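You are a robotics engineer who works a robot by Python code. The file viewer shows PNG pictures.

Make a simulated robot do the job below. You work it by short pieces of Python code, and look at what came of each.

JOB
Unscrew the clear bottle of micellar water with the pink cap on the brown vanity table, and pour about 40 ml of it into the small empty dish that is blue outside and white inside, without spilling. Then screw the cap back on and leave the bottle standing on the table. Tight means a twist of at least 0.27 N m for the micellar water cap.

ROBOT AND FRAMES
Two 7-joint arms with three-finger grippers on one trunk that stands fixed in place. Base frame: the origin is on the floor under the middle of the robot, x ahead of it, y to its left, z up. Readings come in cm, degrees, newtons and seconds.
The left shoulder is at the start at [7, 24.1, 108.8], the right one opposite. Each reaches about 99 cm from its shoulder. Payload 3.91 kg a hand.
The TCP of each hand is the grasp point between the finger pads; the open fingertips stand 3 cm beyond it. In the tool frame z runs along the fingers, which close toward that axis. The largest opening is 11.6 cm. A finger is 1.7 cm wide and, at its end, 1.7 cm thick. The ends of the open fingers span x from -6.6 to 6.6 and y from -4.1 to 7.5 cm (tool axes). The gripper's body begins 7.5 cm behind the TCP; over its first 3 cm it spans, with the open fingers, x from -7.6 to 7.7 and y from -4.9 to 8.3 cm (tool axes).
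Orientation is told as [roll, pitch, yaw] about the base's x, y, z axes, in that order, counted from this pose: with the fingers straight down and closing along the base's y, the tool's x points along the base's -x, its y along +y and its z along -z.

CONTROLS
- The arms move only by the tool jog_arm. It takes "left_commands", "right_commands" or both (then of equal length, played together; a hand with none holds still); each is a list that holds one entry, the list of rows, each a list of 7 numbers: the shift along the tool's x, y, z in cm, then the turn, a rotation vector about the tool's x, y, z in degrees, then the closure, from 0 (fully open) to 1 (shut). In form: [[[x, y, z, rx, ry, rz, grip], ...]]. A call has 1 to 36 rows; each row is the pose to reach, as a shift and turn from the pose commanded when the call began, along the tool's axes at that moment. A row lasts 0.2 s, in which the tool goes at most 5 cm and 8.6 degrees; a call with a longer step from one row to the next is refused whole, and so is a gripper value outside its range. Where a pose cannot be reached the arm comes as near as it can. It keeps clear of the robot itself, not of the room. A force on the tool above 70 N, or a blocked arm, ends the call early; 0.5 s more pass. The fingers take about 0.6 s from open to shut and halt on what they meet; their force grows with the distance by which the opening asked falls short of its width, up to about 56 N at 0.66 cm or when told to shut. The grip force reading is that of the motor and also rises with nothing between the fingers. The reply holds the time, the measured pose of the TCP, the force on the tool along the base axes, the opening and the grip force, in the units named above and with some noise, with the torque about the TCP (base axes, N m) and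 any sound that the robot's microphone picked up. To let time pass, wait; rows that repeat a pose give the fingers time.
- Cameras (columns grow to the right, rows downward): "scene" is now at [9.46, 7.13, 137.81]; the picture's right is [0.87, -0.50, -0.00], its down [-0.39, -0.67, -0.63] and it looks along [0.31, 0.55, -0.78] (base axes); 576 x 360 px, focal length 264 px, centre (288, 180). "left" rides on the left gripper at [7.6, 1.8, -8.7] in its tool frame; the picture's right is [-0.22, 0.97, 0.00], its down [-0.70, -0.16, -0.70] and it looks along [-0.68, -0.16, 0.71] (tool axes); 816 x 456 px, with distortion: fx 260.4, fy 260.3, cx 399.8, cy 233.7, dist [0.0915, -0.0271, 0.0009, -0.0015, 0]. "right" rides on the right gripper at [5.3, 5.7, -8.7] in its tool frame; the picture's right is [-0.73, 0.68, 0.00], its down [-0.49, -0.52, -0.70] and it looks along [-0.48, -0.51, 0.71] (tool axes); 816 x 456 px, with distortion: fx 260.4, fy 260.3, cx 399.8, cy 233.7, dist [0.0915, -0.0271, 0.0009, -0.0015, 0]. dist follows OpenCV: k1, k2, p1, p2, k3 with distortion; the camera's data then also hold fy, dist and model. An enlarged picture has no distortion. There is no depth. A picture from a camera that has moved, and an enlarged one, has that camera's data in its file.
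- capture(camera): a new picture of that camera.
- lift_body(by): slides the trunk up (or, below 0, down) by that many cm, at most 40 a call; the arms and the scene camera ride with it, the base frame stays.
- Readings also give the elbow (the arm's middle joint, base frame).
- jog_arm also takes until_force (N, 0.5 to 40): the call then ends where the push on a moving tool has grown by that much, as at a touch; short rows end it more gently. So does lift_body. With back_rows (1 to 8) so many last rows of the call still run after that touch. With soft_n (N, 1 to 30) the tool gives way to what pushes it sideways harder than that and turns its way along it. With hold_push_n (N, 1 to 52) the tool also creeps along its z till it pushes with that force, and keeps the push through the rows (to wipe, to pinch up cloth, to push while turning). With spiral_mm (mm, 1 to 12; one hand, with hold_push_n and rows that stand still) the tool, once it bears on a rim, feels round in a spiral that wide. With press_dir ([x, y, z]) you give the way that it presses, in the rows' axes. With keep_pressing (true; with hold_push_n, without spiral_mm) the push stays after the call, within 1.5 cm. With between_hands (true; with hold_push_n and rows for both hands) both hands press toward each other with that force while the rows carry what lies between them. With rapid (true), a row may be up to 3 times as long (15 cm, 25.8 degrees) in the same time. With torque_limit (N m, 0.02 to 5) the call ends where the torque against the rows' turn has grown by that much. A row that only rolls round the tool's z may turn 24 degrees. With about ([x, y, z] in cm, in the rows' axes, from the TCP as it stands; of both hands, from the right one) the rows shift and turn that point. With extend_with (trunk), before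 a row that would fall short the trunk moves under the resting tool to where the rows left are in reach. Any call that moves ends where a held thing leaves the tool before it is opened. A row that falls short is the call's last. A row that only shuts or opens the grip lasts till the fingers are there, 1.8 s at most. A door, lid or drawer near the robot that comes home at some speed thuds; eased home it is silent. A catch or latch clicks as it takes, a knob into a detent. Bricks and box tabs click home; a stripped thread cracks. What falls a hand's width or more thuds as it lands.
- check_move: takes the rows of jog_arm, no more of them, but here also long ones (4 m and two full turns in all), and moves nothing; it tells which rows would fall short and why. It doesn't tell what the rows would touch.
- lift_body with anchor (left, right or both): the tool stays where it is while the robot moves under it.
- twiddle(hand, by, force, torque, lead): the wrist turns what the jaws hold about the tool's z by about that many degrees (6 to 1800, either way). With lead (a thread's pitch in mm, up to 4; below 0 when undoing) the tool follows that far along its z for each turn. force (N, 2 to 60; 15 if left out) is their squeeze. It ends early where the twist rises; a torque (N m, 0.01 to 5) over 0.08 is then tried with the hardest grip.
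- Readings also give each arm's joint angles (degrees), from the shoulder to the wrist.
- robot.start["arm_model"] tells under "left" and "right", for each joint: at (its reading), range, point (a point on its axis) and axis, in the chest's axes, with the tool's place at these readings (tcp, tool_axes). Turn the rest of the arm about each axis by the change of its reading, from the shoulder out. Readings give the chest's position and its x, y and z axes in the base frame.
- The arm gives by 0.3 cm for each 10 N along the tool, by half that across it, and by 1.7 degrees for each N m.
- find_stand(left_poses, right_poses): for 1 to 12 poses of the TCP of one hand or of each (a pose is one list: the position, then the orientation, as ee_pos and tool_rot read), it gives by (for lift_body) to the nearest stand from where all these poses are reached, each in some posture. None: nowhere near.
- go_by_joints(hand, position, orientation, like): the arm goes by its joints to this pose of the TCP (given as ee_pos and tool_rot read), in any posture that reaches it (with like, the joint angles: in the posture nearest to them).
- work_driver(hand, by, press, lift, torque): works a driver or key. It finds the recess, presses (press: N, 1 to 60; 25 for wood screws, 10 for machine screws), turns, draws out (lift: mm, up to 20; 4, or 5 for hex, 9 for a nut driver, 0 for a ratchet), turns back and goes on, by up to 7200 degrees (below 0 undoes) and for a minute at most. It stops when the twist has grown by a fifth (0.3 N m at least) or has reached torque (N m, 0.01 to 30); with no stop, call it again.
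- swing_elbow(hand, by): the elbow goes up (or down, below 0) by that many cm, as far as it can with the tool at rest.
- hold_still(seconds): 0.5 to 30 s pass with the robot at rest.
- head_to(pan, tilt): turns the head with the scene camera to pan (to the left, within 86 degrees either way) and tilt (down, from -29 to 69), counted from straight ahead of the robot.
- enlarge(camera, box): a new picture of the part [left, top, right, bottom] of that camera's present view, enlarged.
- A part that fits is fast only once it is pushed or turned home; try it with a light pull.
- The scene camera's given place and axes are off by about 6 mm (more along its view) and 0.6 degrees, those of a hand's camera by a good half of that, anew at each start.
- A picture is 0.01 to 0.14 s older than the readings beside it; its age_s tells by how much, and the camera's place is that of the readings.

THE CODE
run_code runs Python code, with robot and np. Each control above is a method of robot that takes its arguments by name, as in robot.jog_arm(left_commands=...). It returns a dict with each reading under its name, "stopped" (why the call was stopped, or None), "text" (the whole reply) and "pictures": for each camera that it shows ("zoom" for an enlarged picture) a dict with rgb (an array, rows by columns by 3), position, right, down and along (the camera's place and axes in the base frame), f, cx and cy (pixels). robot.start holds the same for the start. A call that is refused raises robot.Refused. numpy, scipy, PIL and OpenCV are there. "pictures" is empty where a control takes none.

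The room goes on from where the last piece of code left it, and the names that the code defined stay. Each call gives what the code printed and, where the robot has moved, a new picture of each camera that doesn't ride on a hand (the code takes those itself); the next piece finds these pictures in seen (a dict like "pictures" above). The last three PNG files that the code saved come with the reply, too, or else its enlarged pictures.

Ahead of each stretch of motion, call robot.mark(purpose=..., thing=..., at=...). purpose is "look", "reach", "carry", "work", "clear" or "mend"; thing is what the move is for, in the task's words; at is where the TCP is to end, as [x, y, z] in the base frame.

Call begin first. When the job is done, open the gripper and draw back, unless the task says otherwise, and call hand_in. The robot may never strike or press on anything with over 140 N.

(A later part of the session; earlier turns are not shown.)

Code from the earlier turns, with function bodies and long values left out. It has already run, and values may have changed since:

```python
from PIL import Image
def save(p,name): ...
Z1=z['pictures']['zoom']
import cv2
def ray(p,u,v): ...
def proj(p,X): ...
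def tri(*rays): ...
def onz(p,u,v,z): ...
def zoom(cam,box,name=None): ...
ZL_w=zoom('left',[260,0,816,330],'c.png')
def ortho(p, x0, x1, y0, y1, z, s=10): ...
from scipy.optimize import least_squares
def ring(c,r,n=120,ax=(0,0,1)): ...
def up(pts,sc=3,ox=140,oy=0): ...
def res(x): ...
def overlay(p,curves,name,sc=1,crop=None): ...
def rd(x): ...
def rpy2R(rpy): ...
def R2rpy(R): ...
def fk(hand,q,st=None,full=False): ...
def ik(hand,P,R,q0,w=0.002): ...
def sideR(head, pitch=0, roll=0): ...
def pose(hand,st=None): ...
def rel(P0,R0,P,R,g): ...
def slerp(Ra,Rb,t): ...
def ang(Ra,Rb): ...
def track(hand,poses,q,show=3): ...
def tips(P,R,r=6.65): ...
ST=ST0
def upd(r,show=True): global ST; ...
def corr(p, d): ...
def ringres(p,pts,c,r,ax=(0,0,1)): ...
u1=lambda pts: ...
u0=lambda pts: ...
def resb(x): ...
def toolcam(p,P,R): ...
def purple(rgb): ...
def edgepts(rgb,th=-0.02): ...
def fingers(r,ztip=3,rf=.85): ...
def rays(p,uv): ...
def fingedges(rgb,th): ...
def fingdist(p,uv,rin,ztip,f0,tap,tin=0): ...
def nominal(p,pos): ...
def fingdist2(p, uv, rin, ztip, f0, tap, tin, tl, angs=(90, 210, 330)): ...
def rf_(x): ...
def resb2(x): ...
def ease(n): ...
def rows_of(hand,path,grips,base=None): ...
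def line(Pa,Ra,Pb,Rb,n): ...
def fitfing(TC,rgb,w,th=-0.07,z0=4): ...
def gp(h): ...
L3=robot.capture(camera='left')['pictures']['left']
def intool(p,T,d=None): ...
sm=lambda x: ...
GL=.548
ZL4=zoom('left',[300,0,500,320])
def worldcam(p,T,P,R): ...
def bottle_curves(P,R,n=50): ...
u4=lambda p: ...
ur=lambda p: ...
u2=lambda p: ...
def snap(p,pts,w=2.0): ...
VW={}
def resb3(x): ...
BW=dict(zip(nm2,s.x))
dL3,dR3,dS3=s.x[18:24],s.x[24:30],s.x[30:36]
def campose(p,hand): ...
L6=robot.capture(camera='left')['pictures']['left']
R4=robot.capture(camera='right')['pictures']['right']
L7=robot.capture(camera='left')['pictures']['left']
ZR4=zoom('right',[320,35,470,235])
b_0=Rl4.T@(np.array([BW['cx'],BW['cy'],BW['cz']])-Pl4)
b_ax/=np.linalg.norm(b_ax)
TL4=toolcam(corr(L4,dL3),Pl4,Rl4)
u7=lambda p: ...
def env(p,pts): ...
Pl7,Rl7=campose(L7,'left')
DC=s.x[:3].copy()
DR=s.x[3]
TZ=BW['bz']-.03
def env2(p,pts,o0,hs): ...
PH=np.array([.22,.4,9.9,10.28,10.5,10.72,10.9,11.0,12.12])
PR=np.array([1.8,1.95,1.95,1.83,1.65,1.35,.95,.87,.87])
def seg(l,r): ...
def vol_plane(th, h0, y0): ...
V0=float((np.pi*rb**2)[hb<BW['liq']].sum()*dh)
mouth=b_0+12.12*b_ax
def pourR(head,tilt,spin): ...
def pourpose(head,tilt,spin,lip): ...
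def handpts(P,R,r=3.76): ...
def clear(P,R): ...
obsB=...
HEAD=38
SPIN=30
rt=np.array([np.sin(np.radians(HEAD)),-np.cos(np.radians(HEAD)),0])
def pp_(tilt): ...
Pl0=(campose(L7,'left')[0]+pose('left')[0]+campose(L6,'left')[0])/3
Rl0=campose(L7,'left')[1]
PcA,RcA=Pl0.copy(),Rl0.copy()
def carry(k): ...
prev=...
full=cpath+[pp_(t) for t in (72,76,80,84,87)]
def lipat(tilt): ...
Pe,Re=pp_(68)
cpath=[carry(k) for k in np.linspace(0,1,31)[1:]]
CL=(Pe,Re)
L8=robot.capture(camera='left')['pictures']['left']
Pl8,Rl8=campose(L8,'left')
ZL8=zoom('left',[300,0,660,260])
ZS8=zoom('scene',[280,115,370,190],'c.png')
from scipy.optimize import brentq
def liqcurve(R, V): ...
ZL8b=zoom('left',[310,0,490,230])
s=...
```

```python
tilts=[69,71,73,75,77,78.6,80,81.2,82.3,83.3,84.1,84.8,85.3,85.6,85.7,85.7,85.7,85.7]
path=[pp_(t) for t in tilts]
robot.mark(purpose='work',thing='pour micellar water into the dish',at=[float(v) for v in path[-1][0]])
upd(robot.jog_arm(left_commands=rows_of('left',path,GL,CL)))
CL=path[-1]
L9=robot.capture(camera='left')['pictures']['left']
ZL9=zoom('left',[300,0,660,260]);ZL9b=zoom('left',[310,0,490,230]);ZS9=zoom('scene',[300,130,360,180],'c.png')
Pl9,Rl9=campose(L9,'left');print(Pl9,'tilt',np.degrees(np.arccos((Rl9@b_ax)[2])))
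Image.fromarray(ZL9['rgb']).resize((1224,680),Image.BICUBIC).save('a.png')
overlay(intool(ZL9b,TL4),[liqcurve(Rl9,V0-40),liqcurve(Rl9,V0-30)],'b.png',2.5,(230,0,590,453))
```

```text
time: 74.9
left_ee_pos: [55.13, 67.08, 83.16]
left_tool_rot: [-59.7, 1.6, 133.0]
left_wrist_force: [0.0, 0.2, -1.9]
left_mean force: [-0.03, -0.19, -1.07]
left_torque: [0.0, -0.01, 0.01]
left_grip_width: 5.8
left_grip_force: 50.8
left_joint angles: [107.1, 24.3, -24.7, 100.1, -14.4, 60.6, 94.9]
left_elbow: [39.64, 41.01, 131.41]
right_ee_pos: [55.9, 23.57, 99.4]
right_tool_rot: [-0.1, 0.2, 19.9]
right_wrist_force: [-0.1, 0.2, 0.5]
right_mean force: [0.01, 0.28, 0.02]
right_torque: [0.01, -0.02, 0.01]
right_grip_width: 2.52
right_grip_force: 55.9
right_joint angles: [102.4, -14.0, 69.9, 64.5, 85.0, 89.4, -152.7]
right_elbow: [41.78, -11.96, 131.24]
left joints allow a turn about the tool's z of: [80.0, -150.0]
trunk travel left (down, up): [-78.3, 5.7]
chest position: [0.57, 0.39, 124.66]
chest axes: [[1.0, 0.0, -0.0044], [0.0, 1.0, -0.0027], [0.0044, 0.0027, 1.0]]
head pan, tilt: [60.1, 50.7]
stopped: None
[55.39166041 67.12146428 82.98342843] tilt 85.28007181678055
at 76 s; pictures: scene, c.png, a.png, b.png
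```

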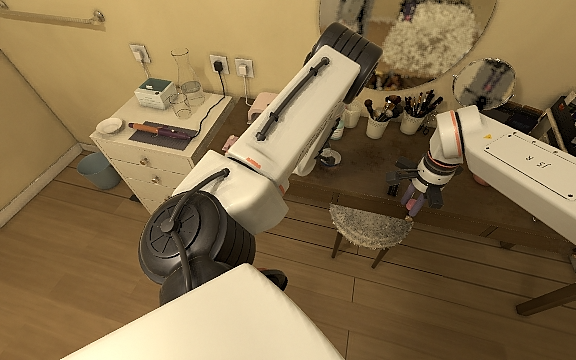

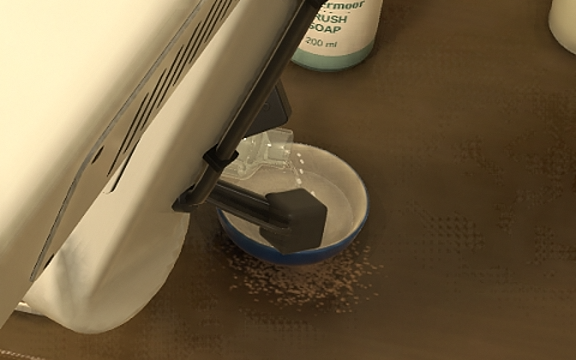

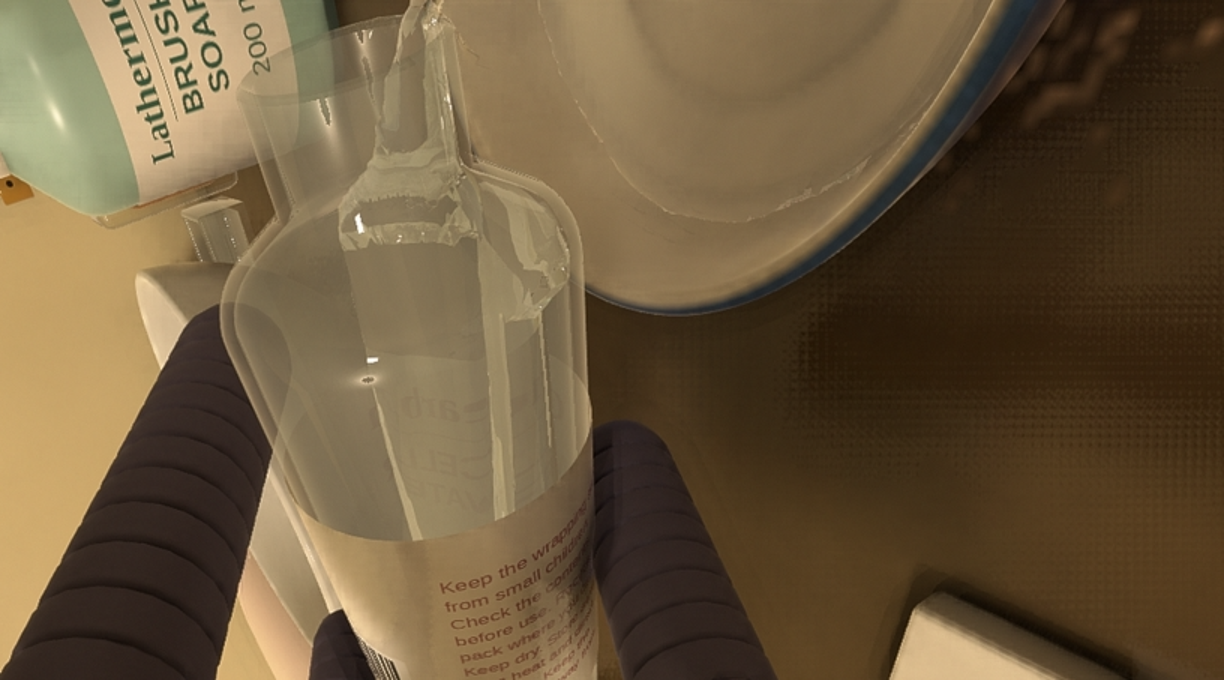

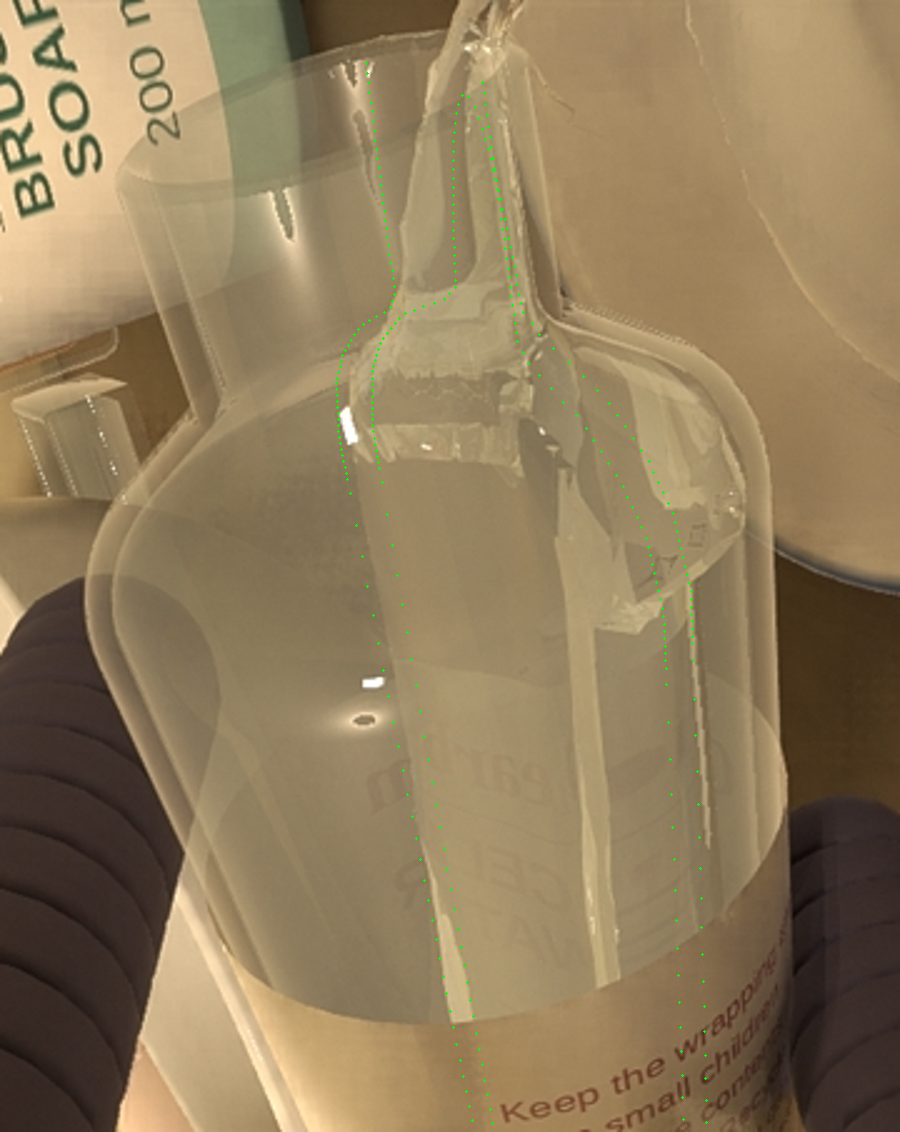

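```python
upd(robot.hold_still(seconds=2),False);print(ST['time'],ST['left_tool_rot'])
def look(lo,hi):
    global La,Za,Zb,Pla,Rla
    La=robot.capture(camera='left')['pictures']['left']
    Za=zoom('left',[420,0,640,130]);Zb=zoom('left',[310,0,490,230])
    Pla,Rla=campose(La,'left');print(Pla,'tilt',np.degrees(np.arccos((Rla@b_ax)[2])))
    Image.fromarray(Za['rgb']).resize((1224,680),Image.BICUBIC).save('a.png')
    overlay(intool(Zb,TL4),[liqcurve(Rla,V0-hi),liqcurve(Rla,V0-lo)],'b.png',2.5,(230,0,590,453))
look(30,40)
ZS10=zoom('scene',[305,135,365,180],'c.png')
```

```text
80.7 [-59.7, 1.6, 133.0]
[55.38033874 67.13153573 82.98324811] tilt 85.27815982336156
at 82 s; pictures: scene, a.png, b.png, c.png
```

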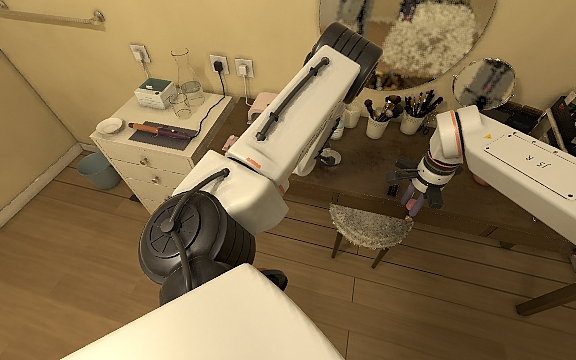

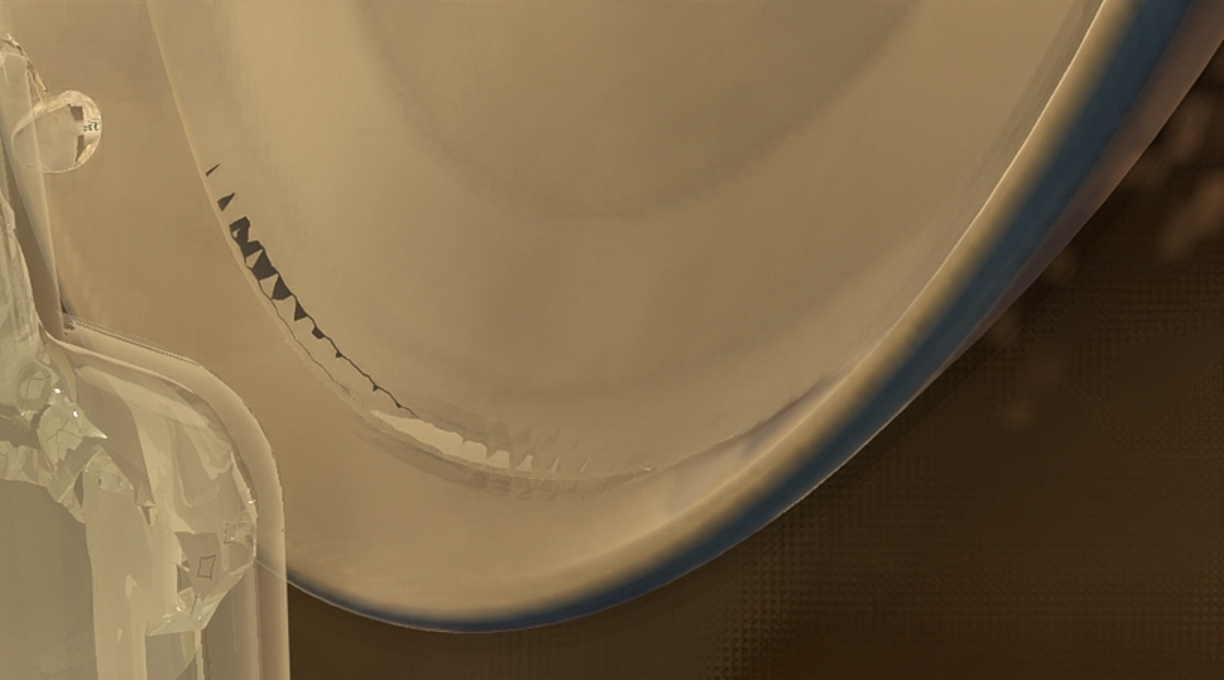

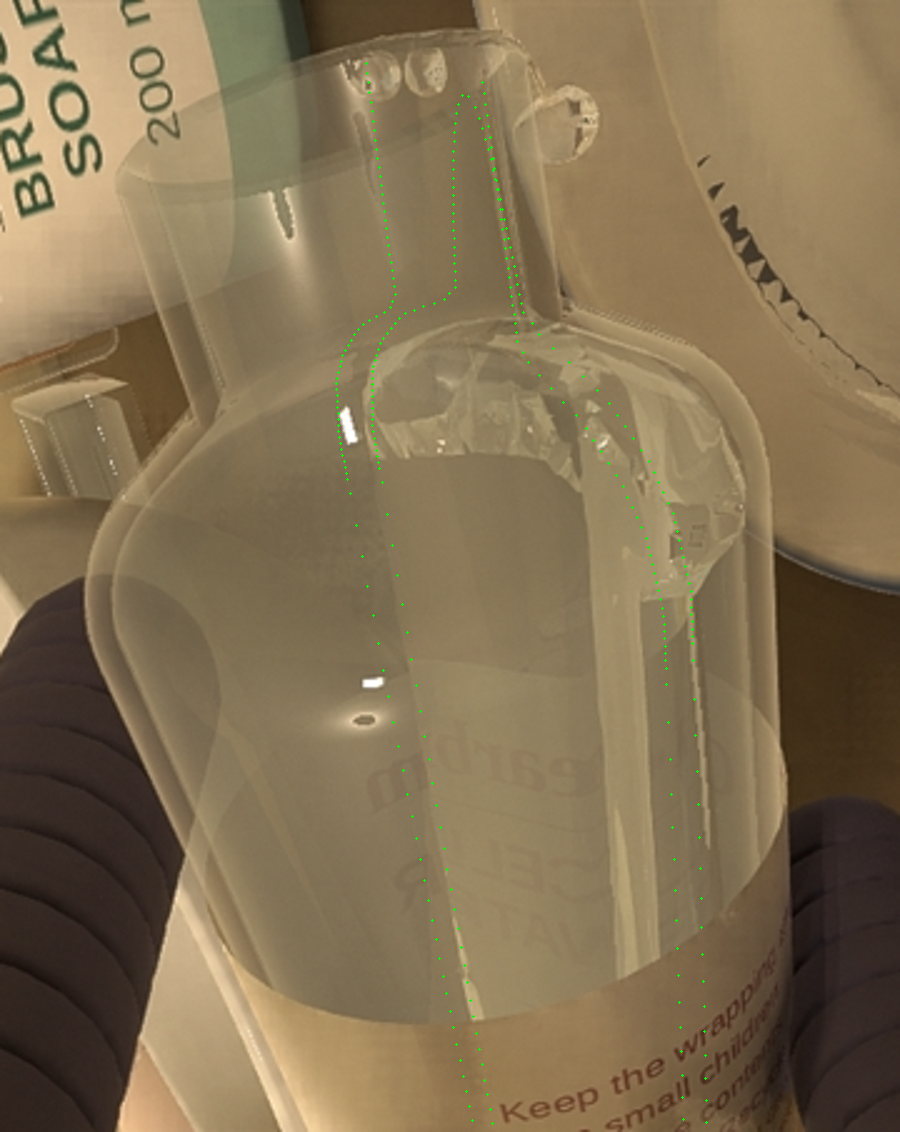

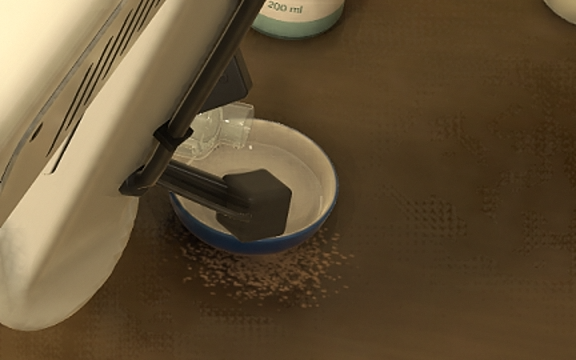

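```python
pa=corr(Za,dL3)
rimp=up([(300,583),(380,614),(460,622),(560,607),(660,562),(780,480),(900,365),(1020,205),(1130,20)],1.5,0,0)
wl=up([(152,20),(175,105),(205,195),(250,288),(310,372),(380,435),(470,480),(560,492),(660,476),(760,432)],1.5,0,0)
s=least_squares(lambda x:np.r_[ringres(pa,rimp,x[:3],DR),(x[:3]-DC)/.05],DC);Dn=s.x;print(Dn,s.fun.round(1))
s=least_squares(lambda x:ringres(pa,wl,[*Dn[:2],x[0]],x[1]),[78,3.6]);print('waterline h',s.x[0]-TZ,'r',s.x[1],s.fun.round(1));hw,rw=s.x[0]-TZ,s.x[1]
wl9=up([(540,10),(570,95),(610,165),(670,210),(740,221),(820,200),(890,155)],1.5,0,0)
s=least_squares(lambda x:ringres(corr(ZL9,dL3),wl9,[*Dn[:2],x[0]],x[1]),[78,3.6]);print('earlier waterline h',s.x[0]-TZ,'r',s.x[1],s.fun.round(1))
bt=up([(355,10),(400,110),(480,188),(590,220),(700,198),(820,115),(910,10)],1.5,0,0)
s=least_squares(lambda x:ringres(pa,bt,[*Dn[:2],x[0]],x[1]),[76.6,2.3]);print('bottom h',s.x[0]-TZ,'r',s.x[1],s.fun.round(1))
pb=corr(ZL8,dL3);bt8=up([(705,20),(700,130),(740,200),(820,218),(920,170),(1000,95),(1050,15)],1.5,0,0)
s=least_squares(lambda x:ringres(pb,bt8,[*Dn[:2],x[0]],x[1]),[76.6,2.3]);print('bottom (dry) h',s.x[0]-TZ,'r',s.x[1],s.fun.round(1))
def lineV(p,R,rowsv):
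    # match the far edge of the liquid by the strongest step in brightness along picture rows
    g=cv2.GaussianBlur(p['rgb'].astype(np.float32).mean(2),(0,0),.8);best=[]
    from scipy.ndimage import map_coordinates as mc
    Vs=np.arange(38,100,.25)
    for V in Vs:
        uv=proj(intool(p,TL4),liqcurve(R,V));n=len(uv)//2
        a,b=uv[:n],uv[n:];c=a if a[:,0].mean()<b[:,0].mean() else b;c=c[np.argsort(c[:,1])]
        u=np.interp(rowsv,c[:,1],c[:,0]);best.append((mc(g,[rowsv,u+1.2],order=1)-mc(g,[rowsv,u-1.2],order=1)).mean())
    return Vs[int(np.argmax(best))]
print('before',lineV(ZL8b,Rl8,np.arange(300,390.)),'mid',lineV(ZL9b,Rl9,np.arange(300,400.)),'now',lineV(Zb,Rla,np.arange(300,400.)))
print('before',lineV(ZL8b,Rl8,np.arange(200,250.)),'now',lineV(Zb,Rla,np.arange(200,250.)))
```

```text
[59.99709644 61.5726488  79.02974439] [-0.3  0.7  0.5  0.7 -1.4 -0.9  0.9  0.   0.1 -0.2  1.1  1.5]
waterline h 1.8447750831098233 r 3.7230719869334283 [-1.9 -2.5 -1.2 -0.1  0.9  1.9  3.1  2.1 -0.1 -3.5]
earlier waterline h 1.5918819598877008 r 3.5248137672094404 [-0.2 -1.5  1.   1.  -0.2 -0.1 -0.2]
bottom h 1.2520539641944026 r 2.3680893368292333 [ 0.9  1.7 -1.4 -2.3  0.6  1.2  0. ]
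bottom (dry) h 0.6363066305192575 r 2.2966493460974613 [ 4.2  0.9 -2.9 -4.6 -4.2  1.4  5.4]
before 87.5 mid 57.25 now 50.5
before 47.5 now 50.75
at 82 s; pictures: none, as the robot has not moved
```

```python
tilts=[86.2,86.6,86.8]+[86.8]*9+[86,84.5,82.5,80,78,77,77]
path=[pp_(t) for t in tilts]
upd(robot.jog_arm(left_commands=rows_of('left',path,GL,CL)))
CL=path[-1]
look(35,45)
print('V now',lineV(Zb,Rla,np.arange(300,400.)),lineV(Zb,Rla,np.arange(230,290.)))
ZS10=zoom('scene',[305,135,365,180],'c.png')
```

```text
time: 85.6
left_ee_pos: [55.11, 67.25, 82.89]
left_tool_rot: [-58.8, 9.9, 133.0]
left_wrist_force: [0.3, -0.1, -1.2]
left_torque: [0.01, -0.03, 0.0]
left_grip_width: 5.8
left_grip_force: 49.3
left_joint angles: [109.2, 29.5, -23.8, 99.9, -23.2, 61.9, 101.3]
left_elbow: [37.79, 43.68, 131.95]
right_ee_pos: [55.9, 23.57, 99.43]
right_tool_rot: [-0.1, 0.2, 19.9]
right_wrist_force: [0.2, -1.1, 0.2]
right_torque: [0.03, 0.01, 0.0]
right_grip_width: 2.52
right_grip_force: 56.0
right_joint angles: [102.7, -13.9, 70.0, 64.5, 85.2, 89.7, -152.9]
right_elbow: [41.8, -12.26, 131.3]
left joints allow a turn about the tool's z of: [100.0, -130.0]
trunk travel left (down, up): [-78.3, 5.7]
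chest position: [0.48, 0.49, 124.23]
chest axes: [[1.0, 0.0, -0.0043], [0.0, 1.0, -0.0028], [0.0043, 0.0028, 1.0]]
head pan, tilt: [60.1, 50.7]
stopped: None
[55.31180466 67.21730173 82.66078943] tilt 76.97705465983124
V now 46.25 77.0
at 86 s; pictures: scene, a.png, b.png, c.png
```

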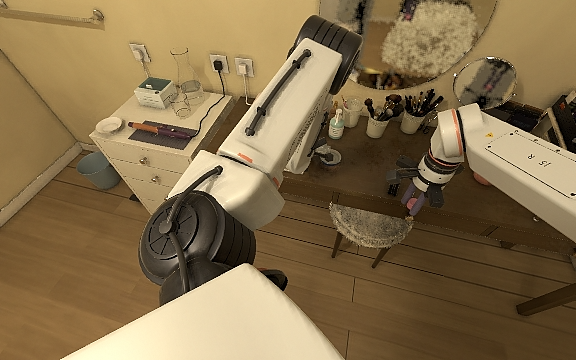

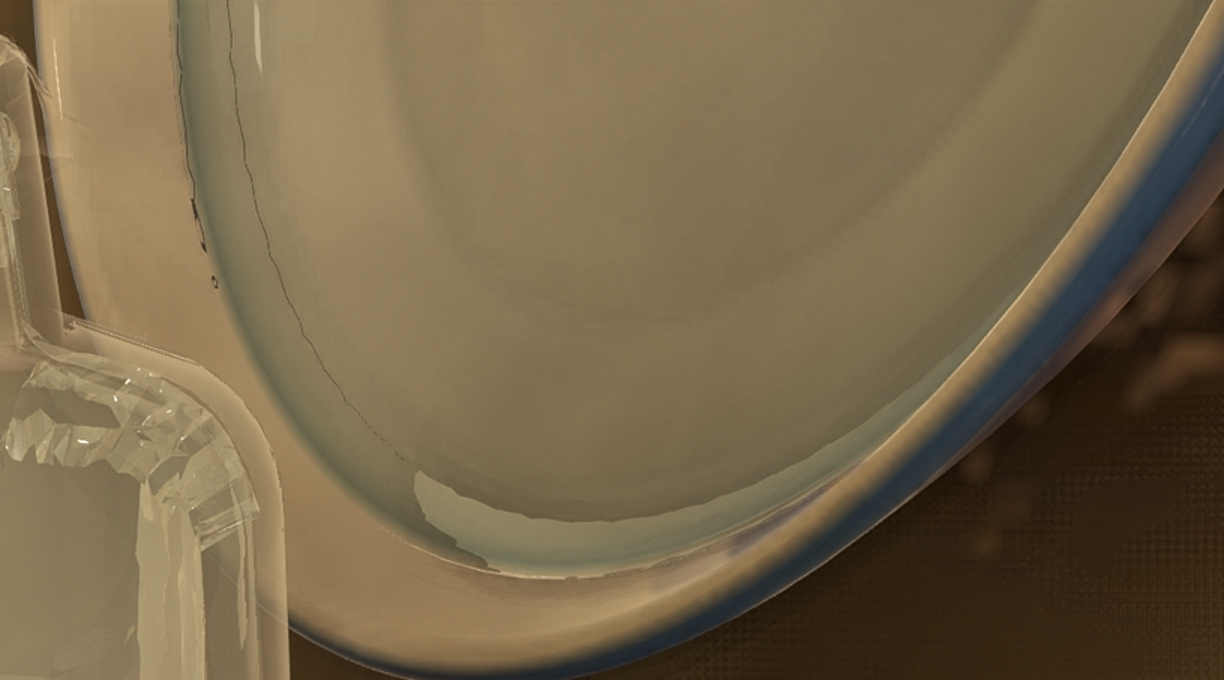

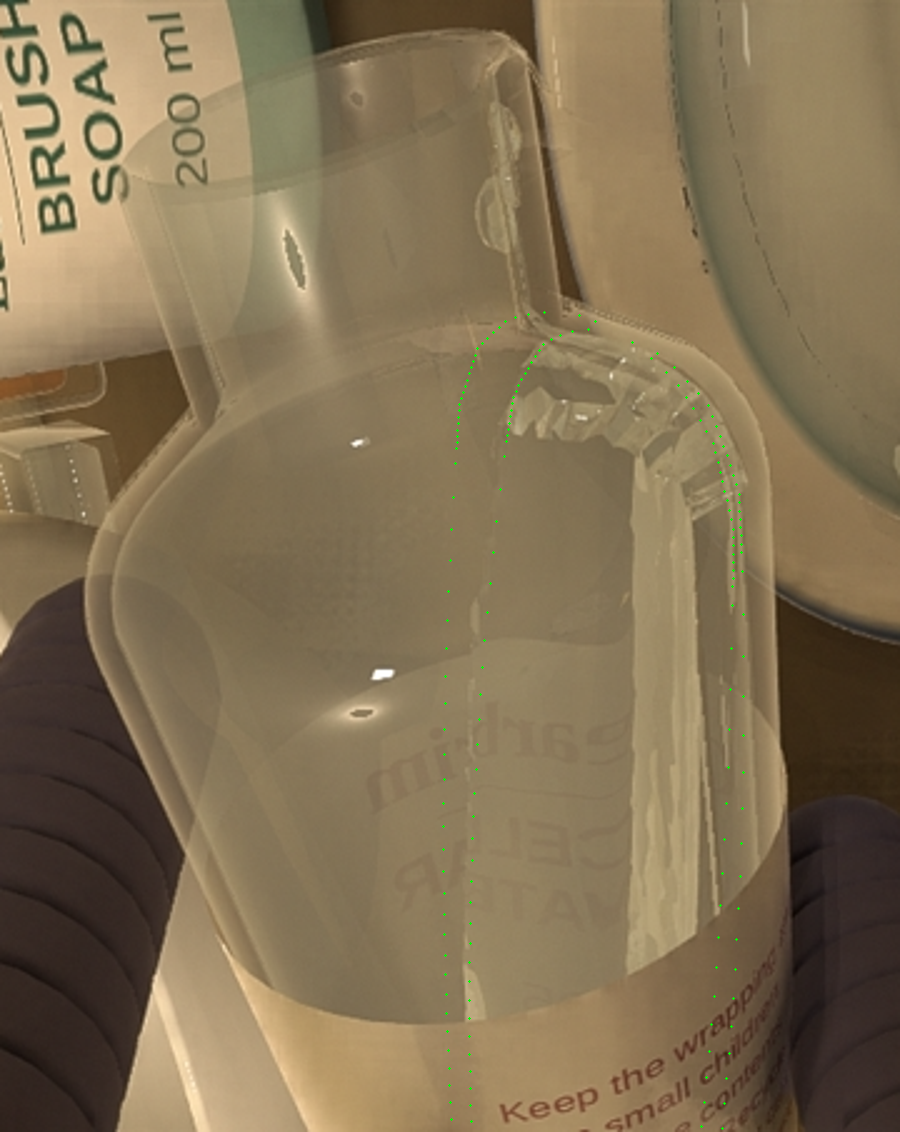

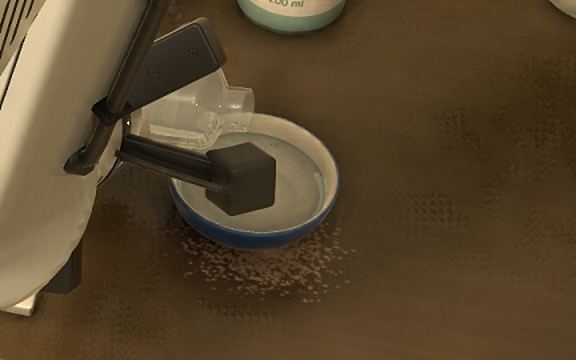

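```python
Pe2=CL[0]
def carry2(k):
    P=PcA+(Pe2-PcA)*sm(k/.86)
    P[2]=PcA[2]+2.6*sm((k-.12)/.3)+(Pe2[2]-PcA[2]-2.6)*sm((k-.66)/.34)
    R=pourR(10+(HEAD-10)*sm(k/.8),77*sm((k-.22)/.78),SPIN*sm((k-.15)/.75))
    dR=pourR(10,0,0).T@RcA
    return P,R@slerp(dR,np.eye(3),sm(k/.3))
bpath=[carry2(k) for k in np.linspace(1,0,28)[1:]]
mins={}
for P,R in bpath:
    for k,v in clear(P,R).items(): mins[k]=min(mins.get(k,99),v[0])
print(mins,max(ang(a[1],b[1]) for a,b in zip(bpath,bpath[1:])))
rw=rows_of('left',bpath,GL,CL);c=robot.check_move(left_commands=rw);print(c['text'])
if 'every row' in c['text'] and min(mins.values())>.8:
    robot.mark(purpose='carry',thing='open bottle back under the cap',at=[float(v) for v in PcA])
    upd(robot.jog_arm(left_commands=rw));CL=(PcA,RcA)
    R5=robot.capture(camera='right')['pictures']['right'];L11=robot.capture(camera='left')['pictures']['left']
    ZR5=zoom('right',[320,35,470,235])
    print(campose(L11,'left')[0],PcA,ang(campose(L11,'left')[1],RcA),campose(R5,'right')[0],campose(R4,'right')[0])
    Image.fromarray(ZR5['rgb'][:,240:580]).resize((850,1132),Image.BICUBIC).save('a.png')
    Image.blend(Image.fromarray(ZR5['rgb'][:,240:580]),Image.fromarray(ZR4['rgb'][:,240:580]),.5).resize((850,1132),Image.BICUBIC).save('b.png')
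    ZD11=zoom('left',[10,190,150,300],'c.png')
```

```text
{'table': 2.0, 'dish': 1.4, 'basin': 3.6, 'soap': 9.7, 'card': 2.4} 5.640044241622574
every row is in reach
time: 92.0
left_ee_pos: [54.8, 24.43, 85.62]
left_tool_rot: [-4.6, 84.3, -174.4]
left_wrist_force: [-0.6, 0.2, -1.5]
left_torque: [0.01, 0.01, -0.01]
left_grip_width: 5.8
left_grip_force: 49.7
left_joint angles: [89.4, 26.6, 22.5, 118.4, -65.1, 136.1, 99.8]
left_elbow: [40.81, 39.57, 120.74]
right_ee_pos: [55.89, 23.58, 99.4]
right_tool_rot: [-0.1, 0.2, 19.9]
right_wrist_force: [-0.7, -0.7, -0.4]
right_torque: [0.0, -0.02, 0.0]
right_grip_width: 2.52
right_grip_force: 55.4
right_joint angles: [102.6, -14.1, 70.0, 64.3, 85.2, 89.7, -152.9]
right_elbow: [41.47, -12.2, 130.99]
left joints allow a turn about the tool's z of: [40.0, -80.0]
trunk travel left (down, up): [-78.3, 5.7]
chest position: [0.5, 0.2, 124.32]
chest axes: [[1.0, 0.0, -0.0042], [0.0, 1.0, -0.0019], [0.0042, 0.0019, 1.0]]
head pan, tilt: [60.1, 50.7]
stopped: None
[54.81805433 24.29508491 85.42114882] [54.89453034 24.34419057 85.60574896] 0.3868692474584071 [55.77040729 23.64664721 99.34621578] [55.78798077 23.63280028 99.36176793]
at 92 s; pictures: scene, a.png, b.png, c.png
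```

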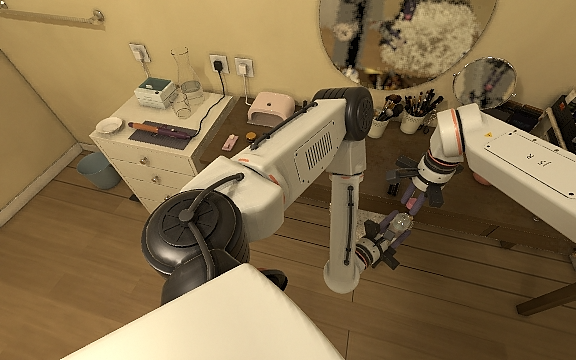

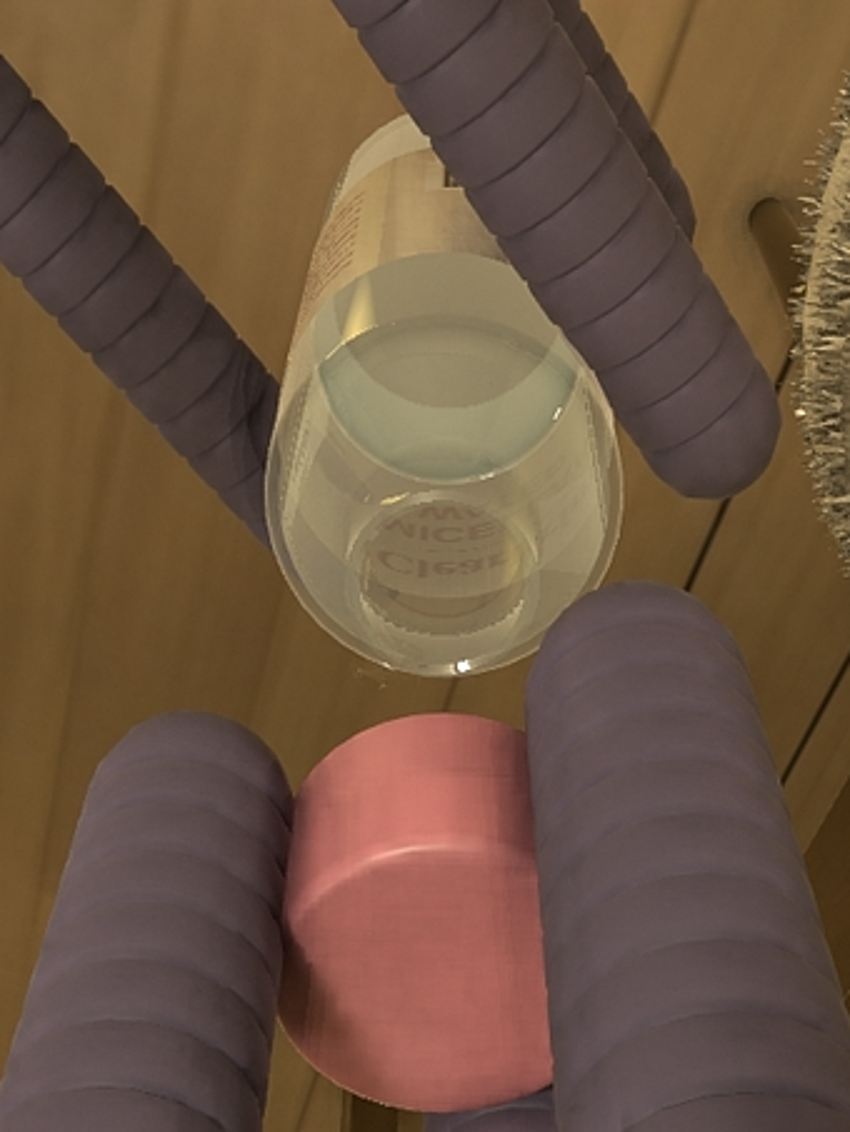

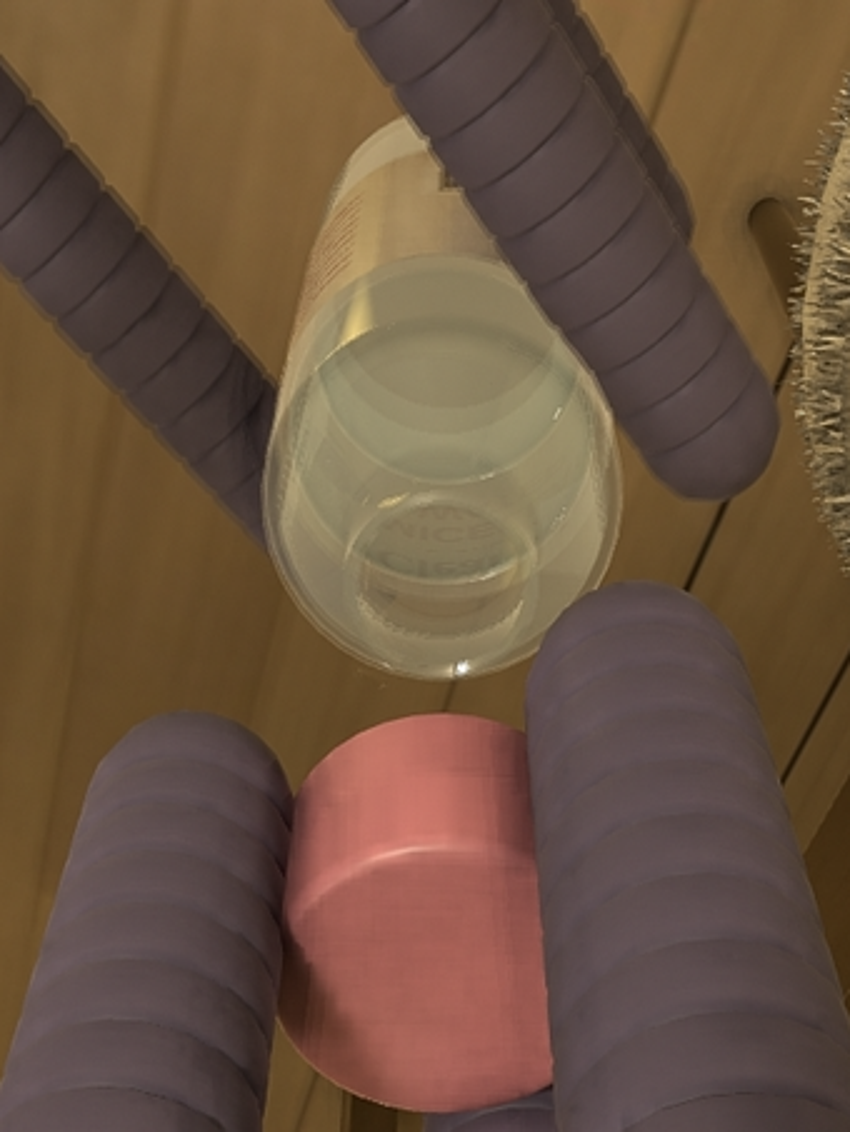

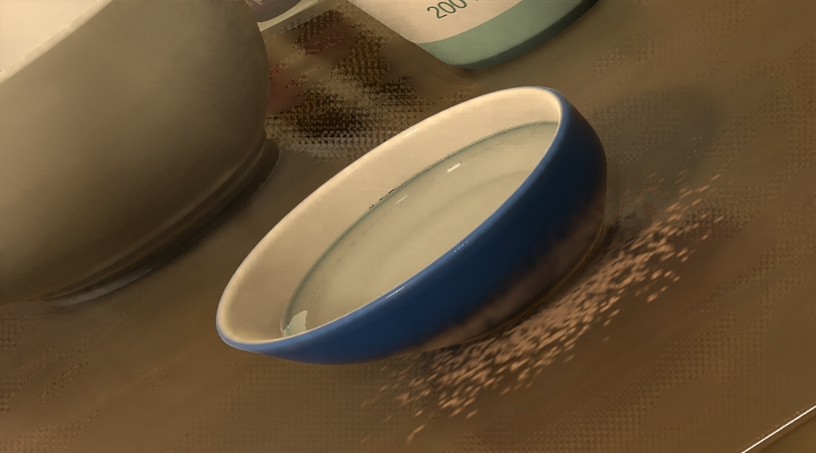

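```python
Pl11,Rl11=campose(L11,'left')
def lev(p,P,R,pts):
    pc=corr(p,dR3);s=least_squares(lambda x:ringres(pc,pts,P+R@(b_0+b_ax*x[0]),BW['Ri'],R@b_ax),[6.]);return s.x[0]
h0=lev(ZR4,Pl7,Rl7,up([(340,535),(390,571),(447,581),(510,567),(560,527)],2.5,240,0));h1=lev(ZR5,Pl11,Rl11,up([(325,392),(370,452),(450,481),(520,460),(565,410)],2.5,240,0))
print('levels',h0,h1,'poured',np.pi*1.95**2*(h0-h1))
dxy=(Pl11+Rl11@mouth-(Pl7+Rl7@mouth));print(dxy)
Pr5,Rr5=campose(R5,'right')
off=Rr5.T@np.array([dxy[0]*.6,dxy[1]*.6,0])
zs=[.3,1,1.9,2.8,3.6,4.2,4.6,4.85,5.05,5.2,5.35,5.5,5.62,5.74,5.86,5.98,6.1,6.2]
robot.mark(purpose='carry',thing='pink cap onto the neck',at=[55.8,23.6,93.8])
upd(robot.jog_arm(right_commands=[[[float(off[0]),float(off[1]),z,0,0,0,1.0] for z in zs]],until_force=4))
R6=robot.capture(camera='right')['pictures']['right'];L12=robot.capture(camera='left')['pictures']['left']
print(campose(R6,'right')[0],campose(L12,'left')[0])
ZL12=zoom('left',[280,0,520,160],'a.png')
```

```text
levels 7.457182742471656 4.211554085886489 poured 38.77197505433171
[-0.06622208 -0.08393465 -0.19845639]
time: 96.5
left_ee_pos: [54.77, 24.46, 85.58]
left_tool_rot: [-3.5, 84.3, -173.4]
left_wrist_force: [0.2, -1.2, -2.0]
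left_torque: [-0.07, 0.07, -0.01]
left_grip_width: 5.8
left_grip_force: 50.2
left_joint angles: [89.3, 26.7, 22.5, 118.4, -65.1, 136.0, 100.0]
left_elbow: [40.81, 39.57, 120.74]
right_ee_pos: [55.67, 23.75, 93.61]
right_tool_rot: [0.1, 0.0, 19.8]
right_wrist_force: [0.3, 0.6, 0.7]
right_torque: [0.16, -0.06, 0.02]
right_grip_width: 2.52
right_grip_force: 55.7
right_joint angles: [97.2, -14.9, 67.7, 63.2, 83.1, 85.2, -150.7]
right_elbow: [41.68, -11.8, 127.78]
right joints allow a turn about the tool's z of: [330.0, -20.0]
trunk travel left (down, up): [-78.1, 5.9]
chest position: [0.51, 0.19, 124.32]
chest axes: [[1.0, 0.0, -0.0042], [0.0, 1.0, -0.0018], [0.0042, 0.0018, 1.0]]
head pan, tilt: [60.1, 50.7]
stopped in row 17 (right hand): the force on the tool changed by as much as was asked; the commanded pose now lies on the row's line, as far along as the tool got
stopped: stopped in row 17 (right hand): the force on the tool changed by as much as was asked; the commanded pose now lies on the row's line, as far along as the tool got
[55.80202542 23.63289437 93.71832967] [54.81041826 24.40874389 85.57820805]
at 96 s; pictures: scene, a.png
```

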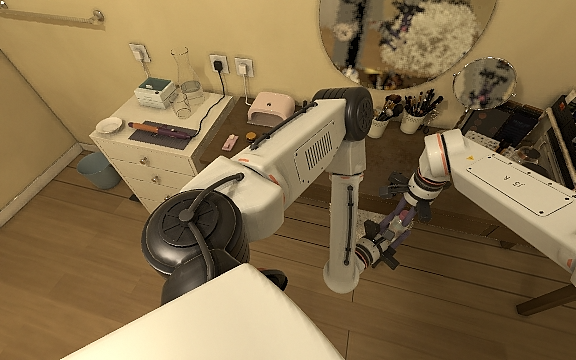

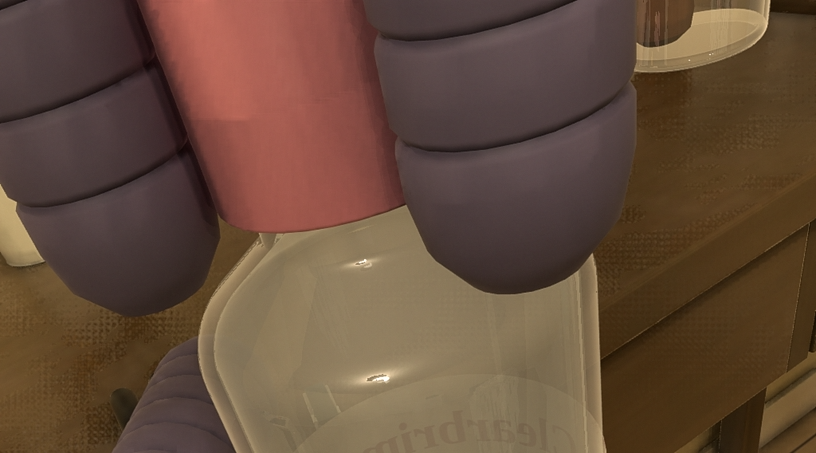

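```python
robot.mark(purpose='work',thing='screw the pink cap tight',at=[55.8,23.6,93.4])
r=upd(robot.twiddle(hand='right',by=720,force=20,torque=0.4,lead=2.5))
R7=robot.capture(camera='right')['pictures']['right'];L13=robot.capture(camera='left')['pictures']['left']
print(campose(R7,'right')[0],campose(L13,'left')[0])
ZL13=zoom('left',[300,0,500,320])
a=Image.fromarray(ZL13['rgb'][:,240:580]).resize((680,906),Image.BICUBIC);b=Image.fromarray(ZL4['rgb'][:,240:580]).resize((680,906),Image.BICUBIC)
im=Image.new('RGB',(1360,906));im.paste(a,(0,0));im.paste(b,(680,0));im.save('a.png');save(R7,'b.png')
```

```text
time: 121.1
left_ee_pos: [54.73, 24.35, 85.41]
left_tool_rot: [-2.8, 84.0, -172.7]
left_wrist_force: [0.0, 0.7, -0.5]
left_mean force: [0.43, -0.24, -0.9]
left_torque: [0.0, -0.01, -0.01]
left_grip_width: 5.64
left_grip_force: 31.3
left_joint angles: [89.3, 26.8, 22.6, 118.5, -64.8, 135.9, 100.1]
left_elbow: [40.73, 39.9, 121.17]
right_ee_pos: [55.62, 23.47, 93.35]
right_tool_rot: [-0.8, -0.6, -106.3]
right_wrist_force: [-0.3, -0.5, 0.0]
right_mean force: [-0.25, 0.12, 0.23]
right_torque: [0.0, 0.02, -0.04]
right_grip_width: 3.95
right_grip_force: 0.1
right_joint angles: [93.8, -14.1, 71.8, 62.3, 76.6, 89.7, -26.2]
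right_elbow: [42.14, -11.96, 125.61]
trunk travel left (down, up): [-78.1, 5.9]
chest position: [0.51, 0.19, 124.32]
chest axes: [[1.0, 0.0, -0.0043], [0.0, 1.0, -0.0018], [0.0043, 0.0018, 1.0]]
head pan, tilt: [60.1, 50.7]
fingers rolled: 341.0
strokes: 4
stopped: the twist at the wrist rose to the torque asked for
stopped: the twist at the wrist rose to the torque asked for
[55.7328752  23.49637291 93.3889924 ] [54.7712067  24.17005165 85.37538621]
at 121 s; pictures: scene, a.png, b.png
```

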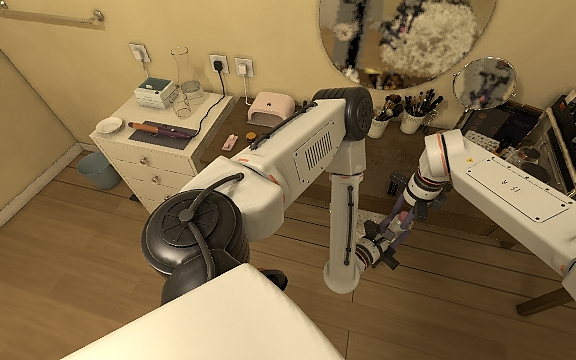

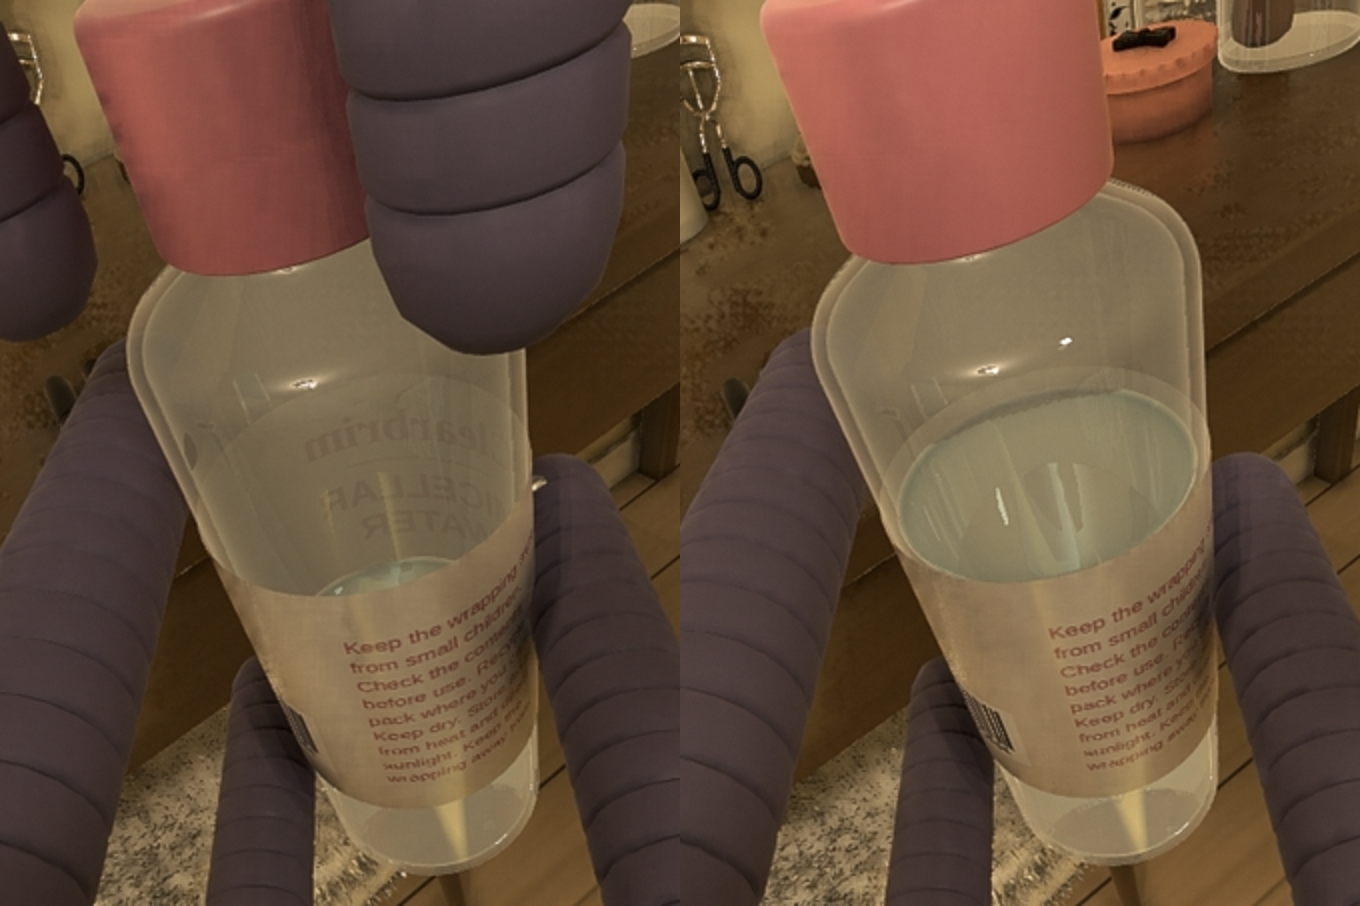

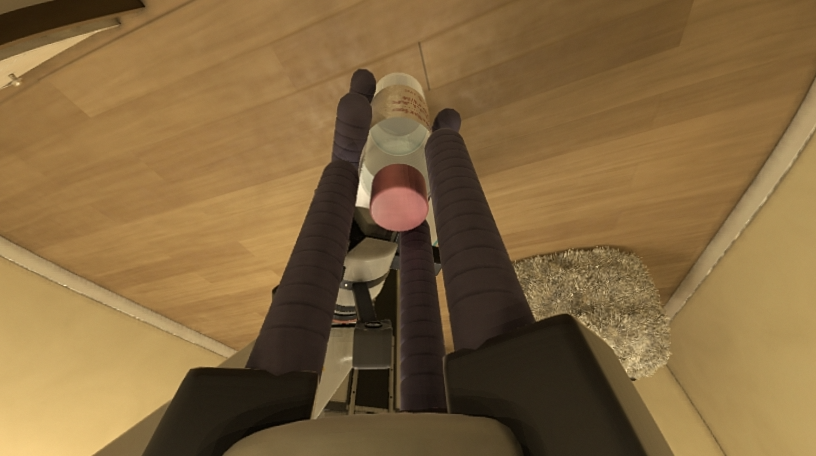

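```python
u13=lambda p:up(p,2,240,0)
r13={'cap_lo':u13([(160,258),(190,273),(230,275),(290,267),(340,251),(365,240)]),
'lab_hi':u13([(210,550),(240,580),(290,596),(350,593),(420,575),(480,543),(520,503)]),
'lab_lo':u13([(320,772),(350,795),(400,807),(460,798),(510,768),(535,735)]),
'base':u13([(345,835),(380,863),(430,873),(490,858),(528,822)])}
r13={k:snap(ZL13,v) for k,v in r13.items()}
def fitb(p,rg):
    pc=intool(p,TL4)
    def f(x):
        ax=b_ax+np.array([0,x[3],x[4]]);ax/=np.linalg.norm(ax);o=b_0+x[:3];out=[]
        for k,r_,h in (('cap_lo',BW['Rc'],x[5]),('lab_hi',BW['R'],BW['lab_hi']),('lab_lo',BW['R'],BW['lab_lo']),('base',BW['Rb'],0)):
            out+=list(ringres(pc,rg[k],o+ax*h,r_,ax))
        return np.r_[out,x[:3]/.2,x[3:5]/.03]
    s=least_squares(f,[0,0,0,0,0,11.07],loss='soft_l1');return s.x,np.sqrt(np.mean(s.fun**2))
xa,e=fitb(ZL4,VW['L4'][1]);print('start',xa.round(3),e)
xb_,e=fitb(ZL13,r13);print('now  ',xb_.round(3),e)
ZR7=zoom('right',[320,45,480,245],'a.png');ZS13=zoom('scene',[370,195,435,260],'b.png')
```

```text
start [ 7.0000e-03 -5.0000e-03  5.0000e-03  2.0000e-03 -0.0000e+00  1.1064e+01] 0.7136435953469527
now   [ 2.6000e-02 -1.1000e-02 -1.9200e-01  2.0000e-03 -6.0000e-03  1.1051e+01] 0.6422606836432171
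at 121 s; pictures: a.png, b.png
```

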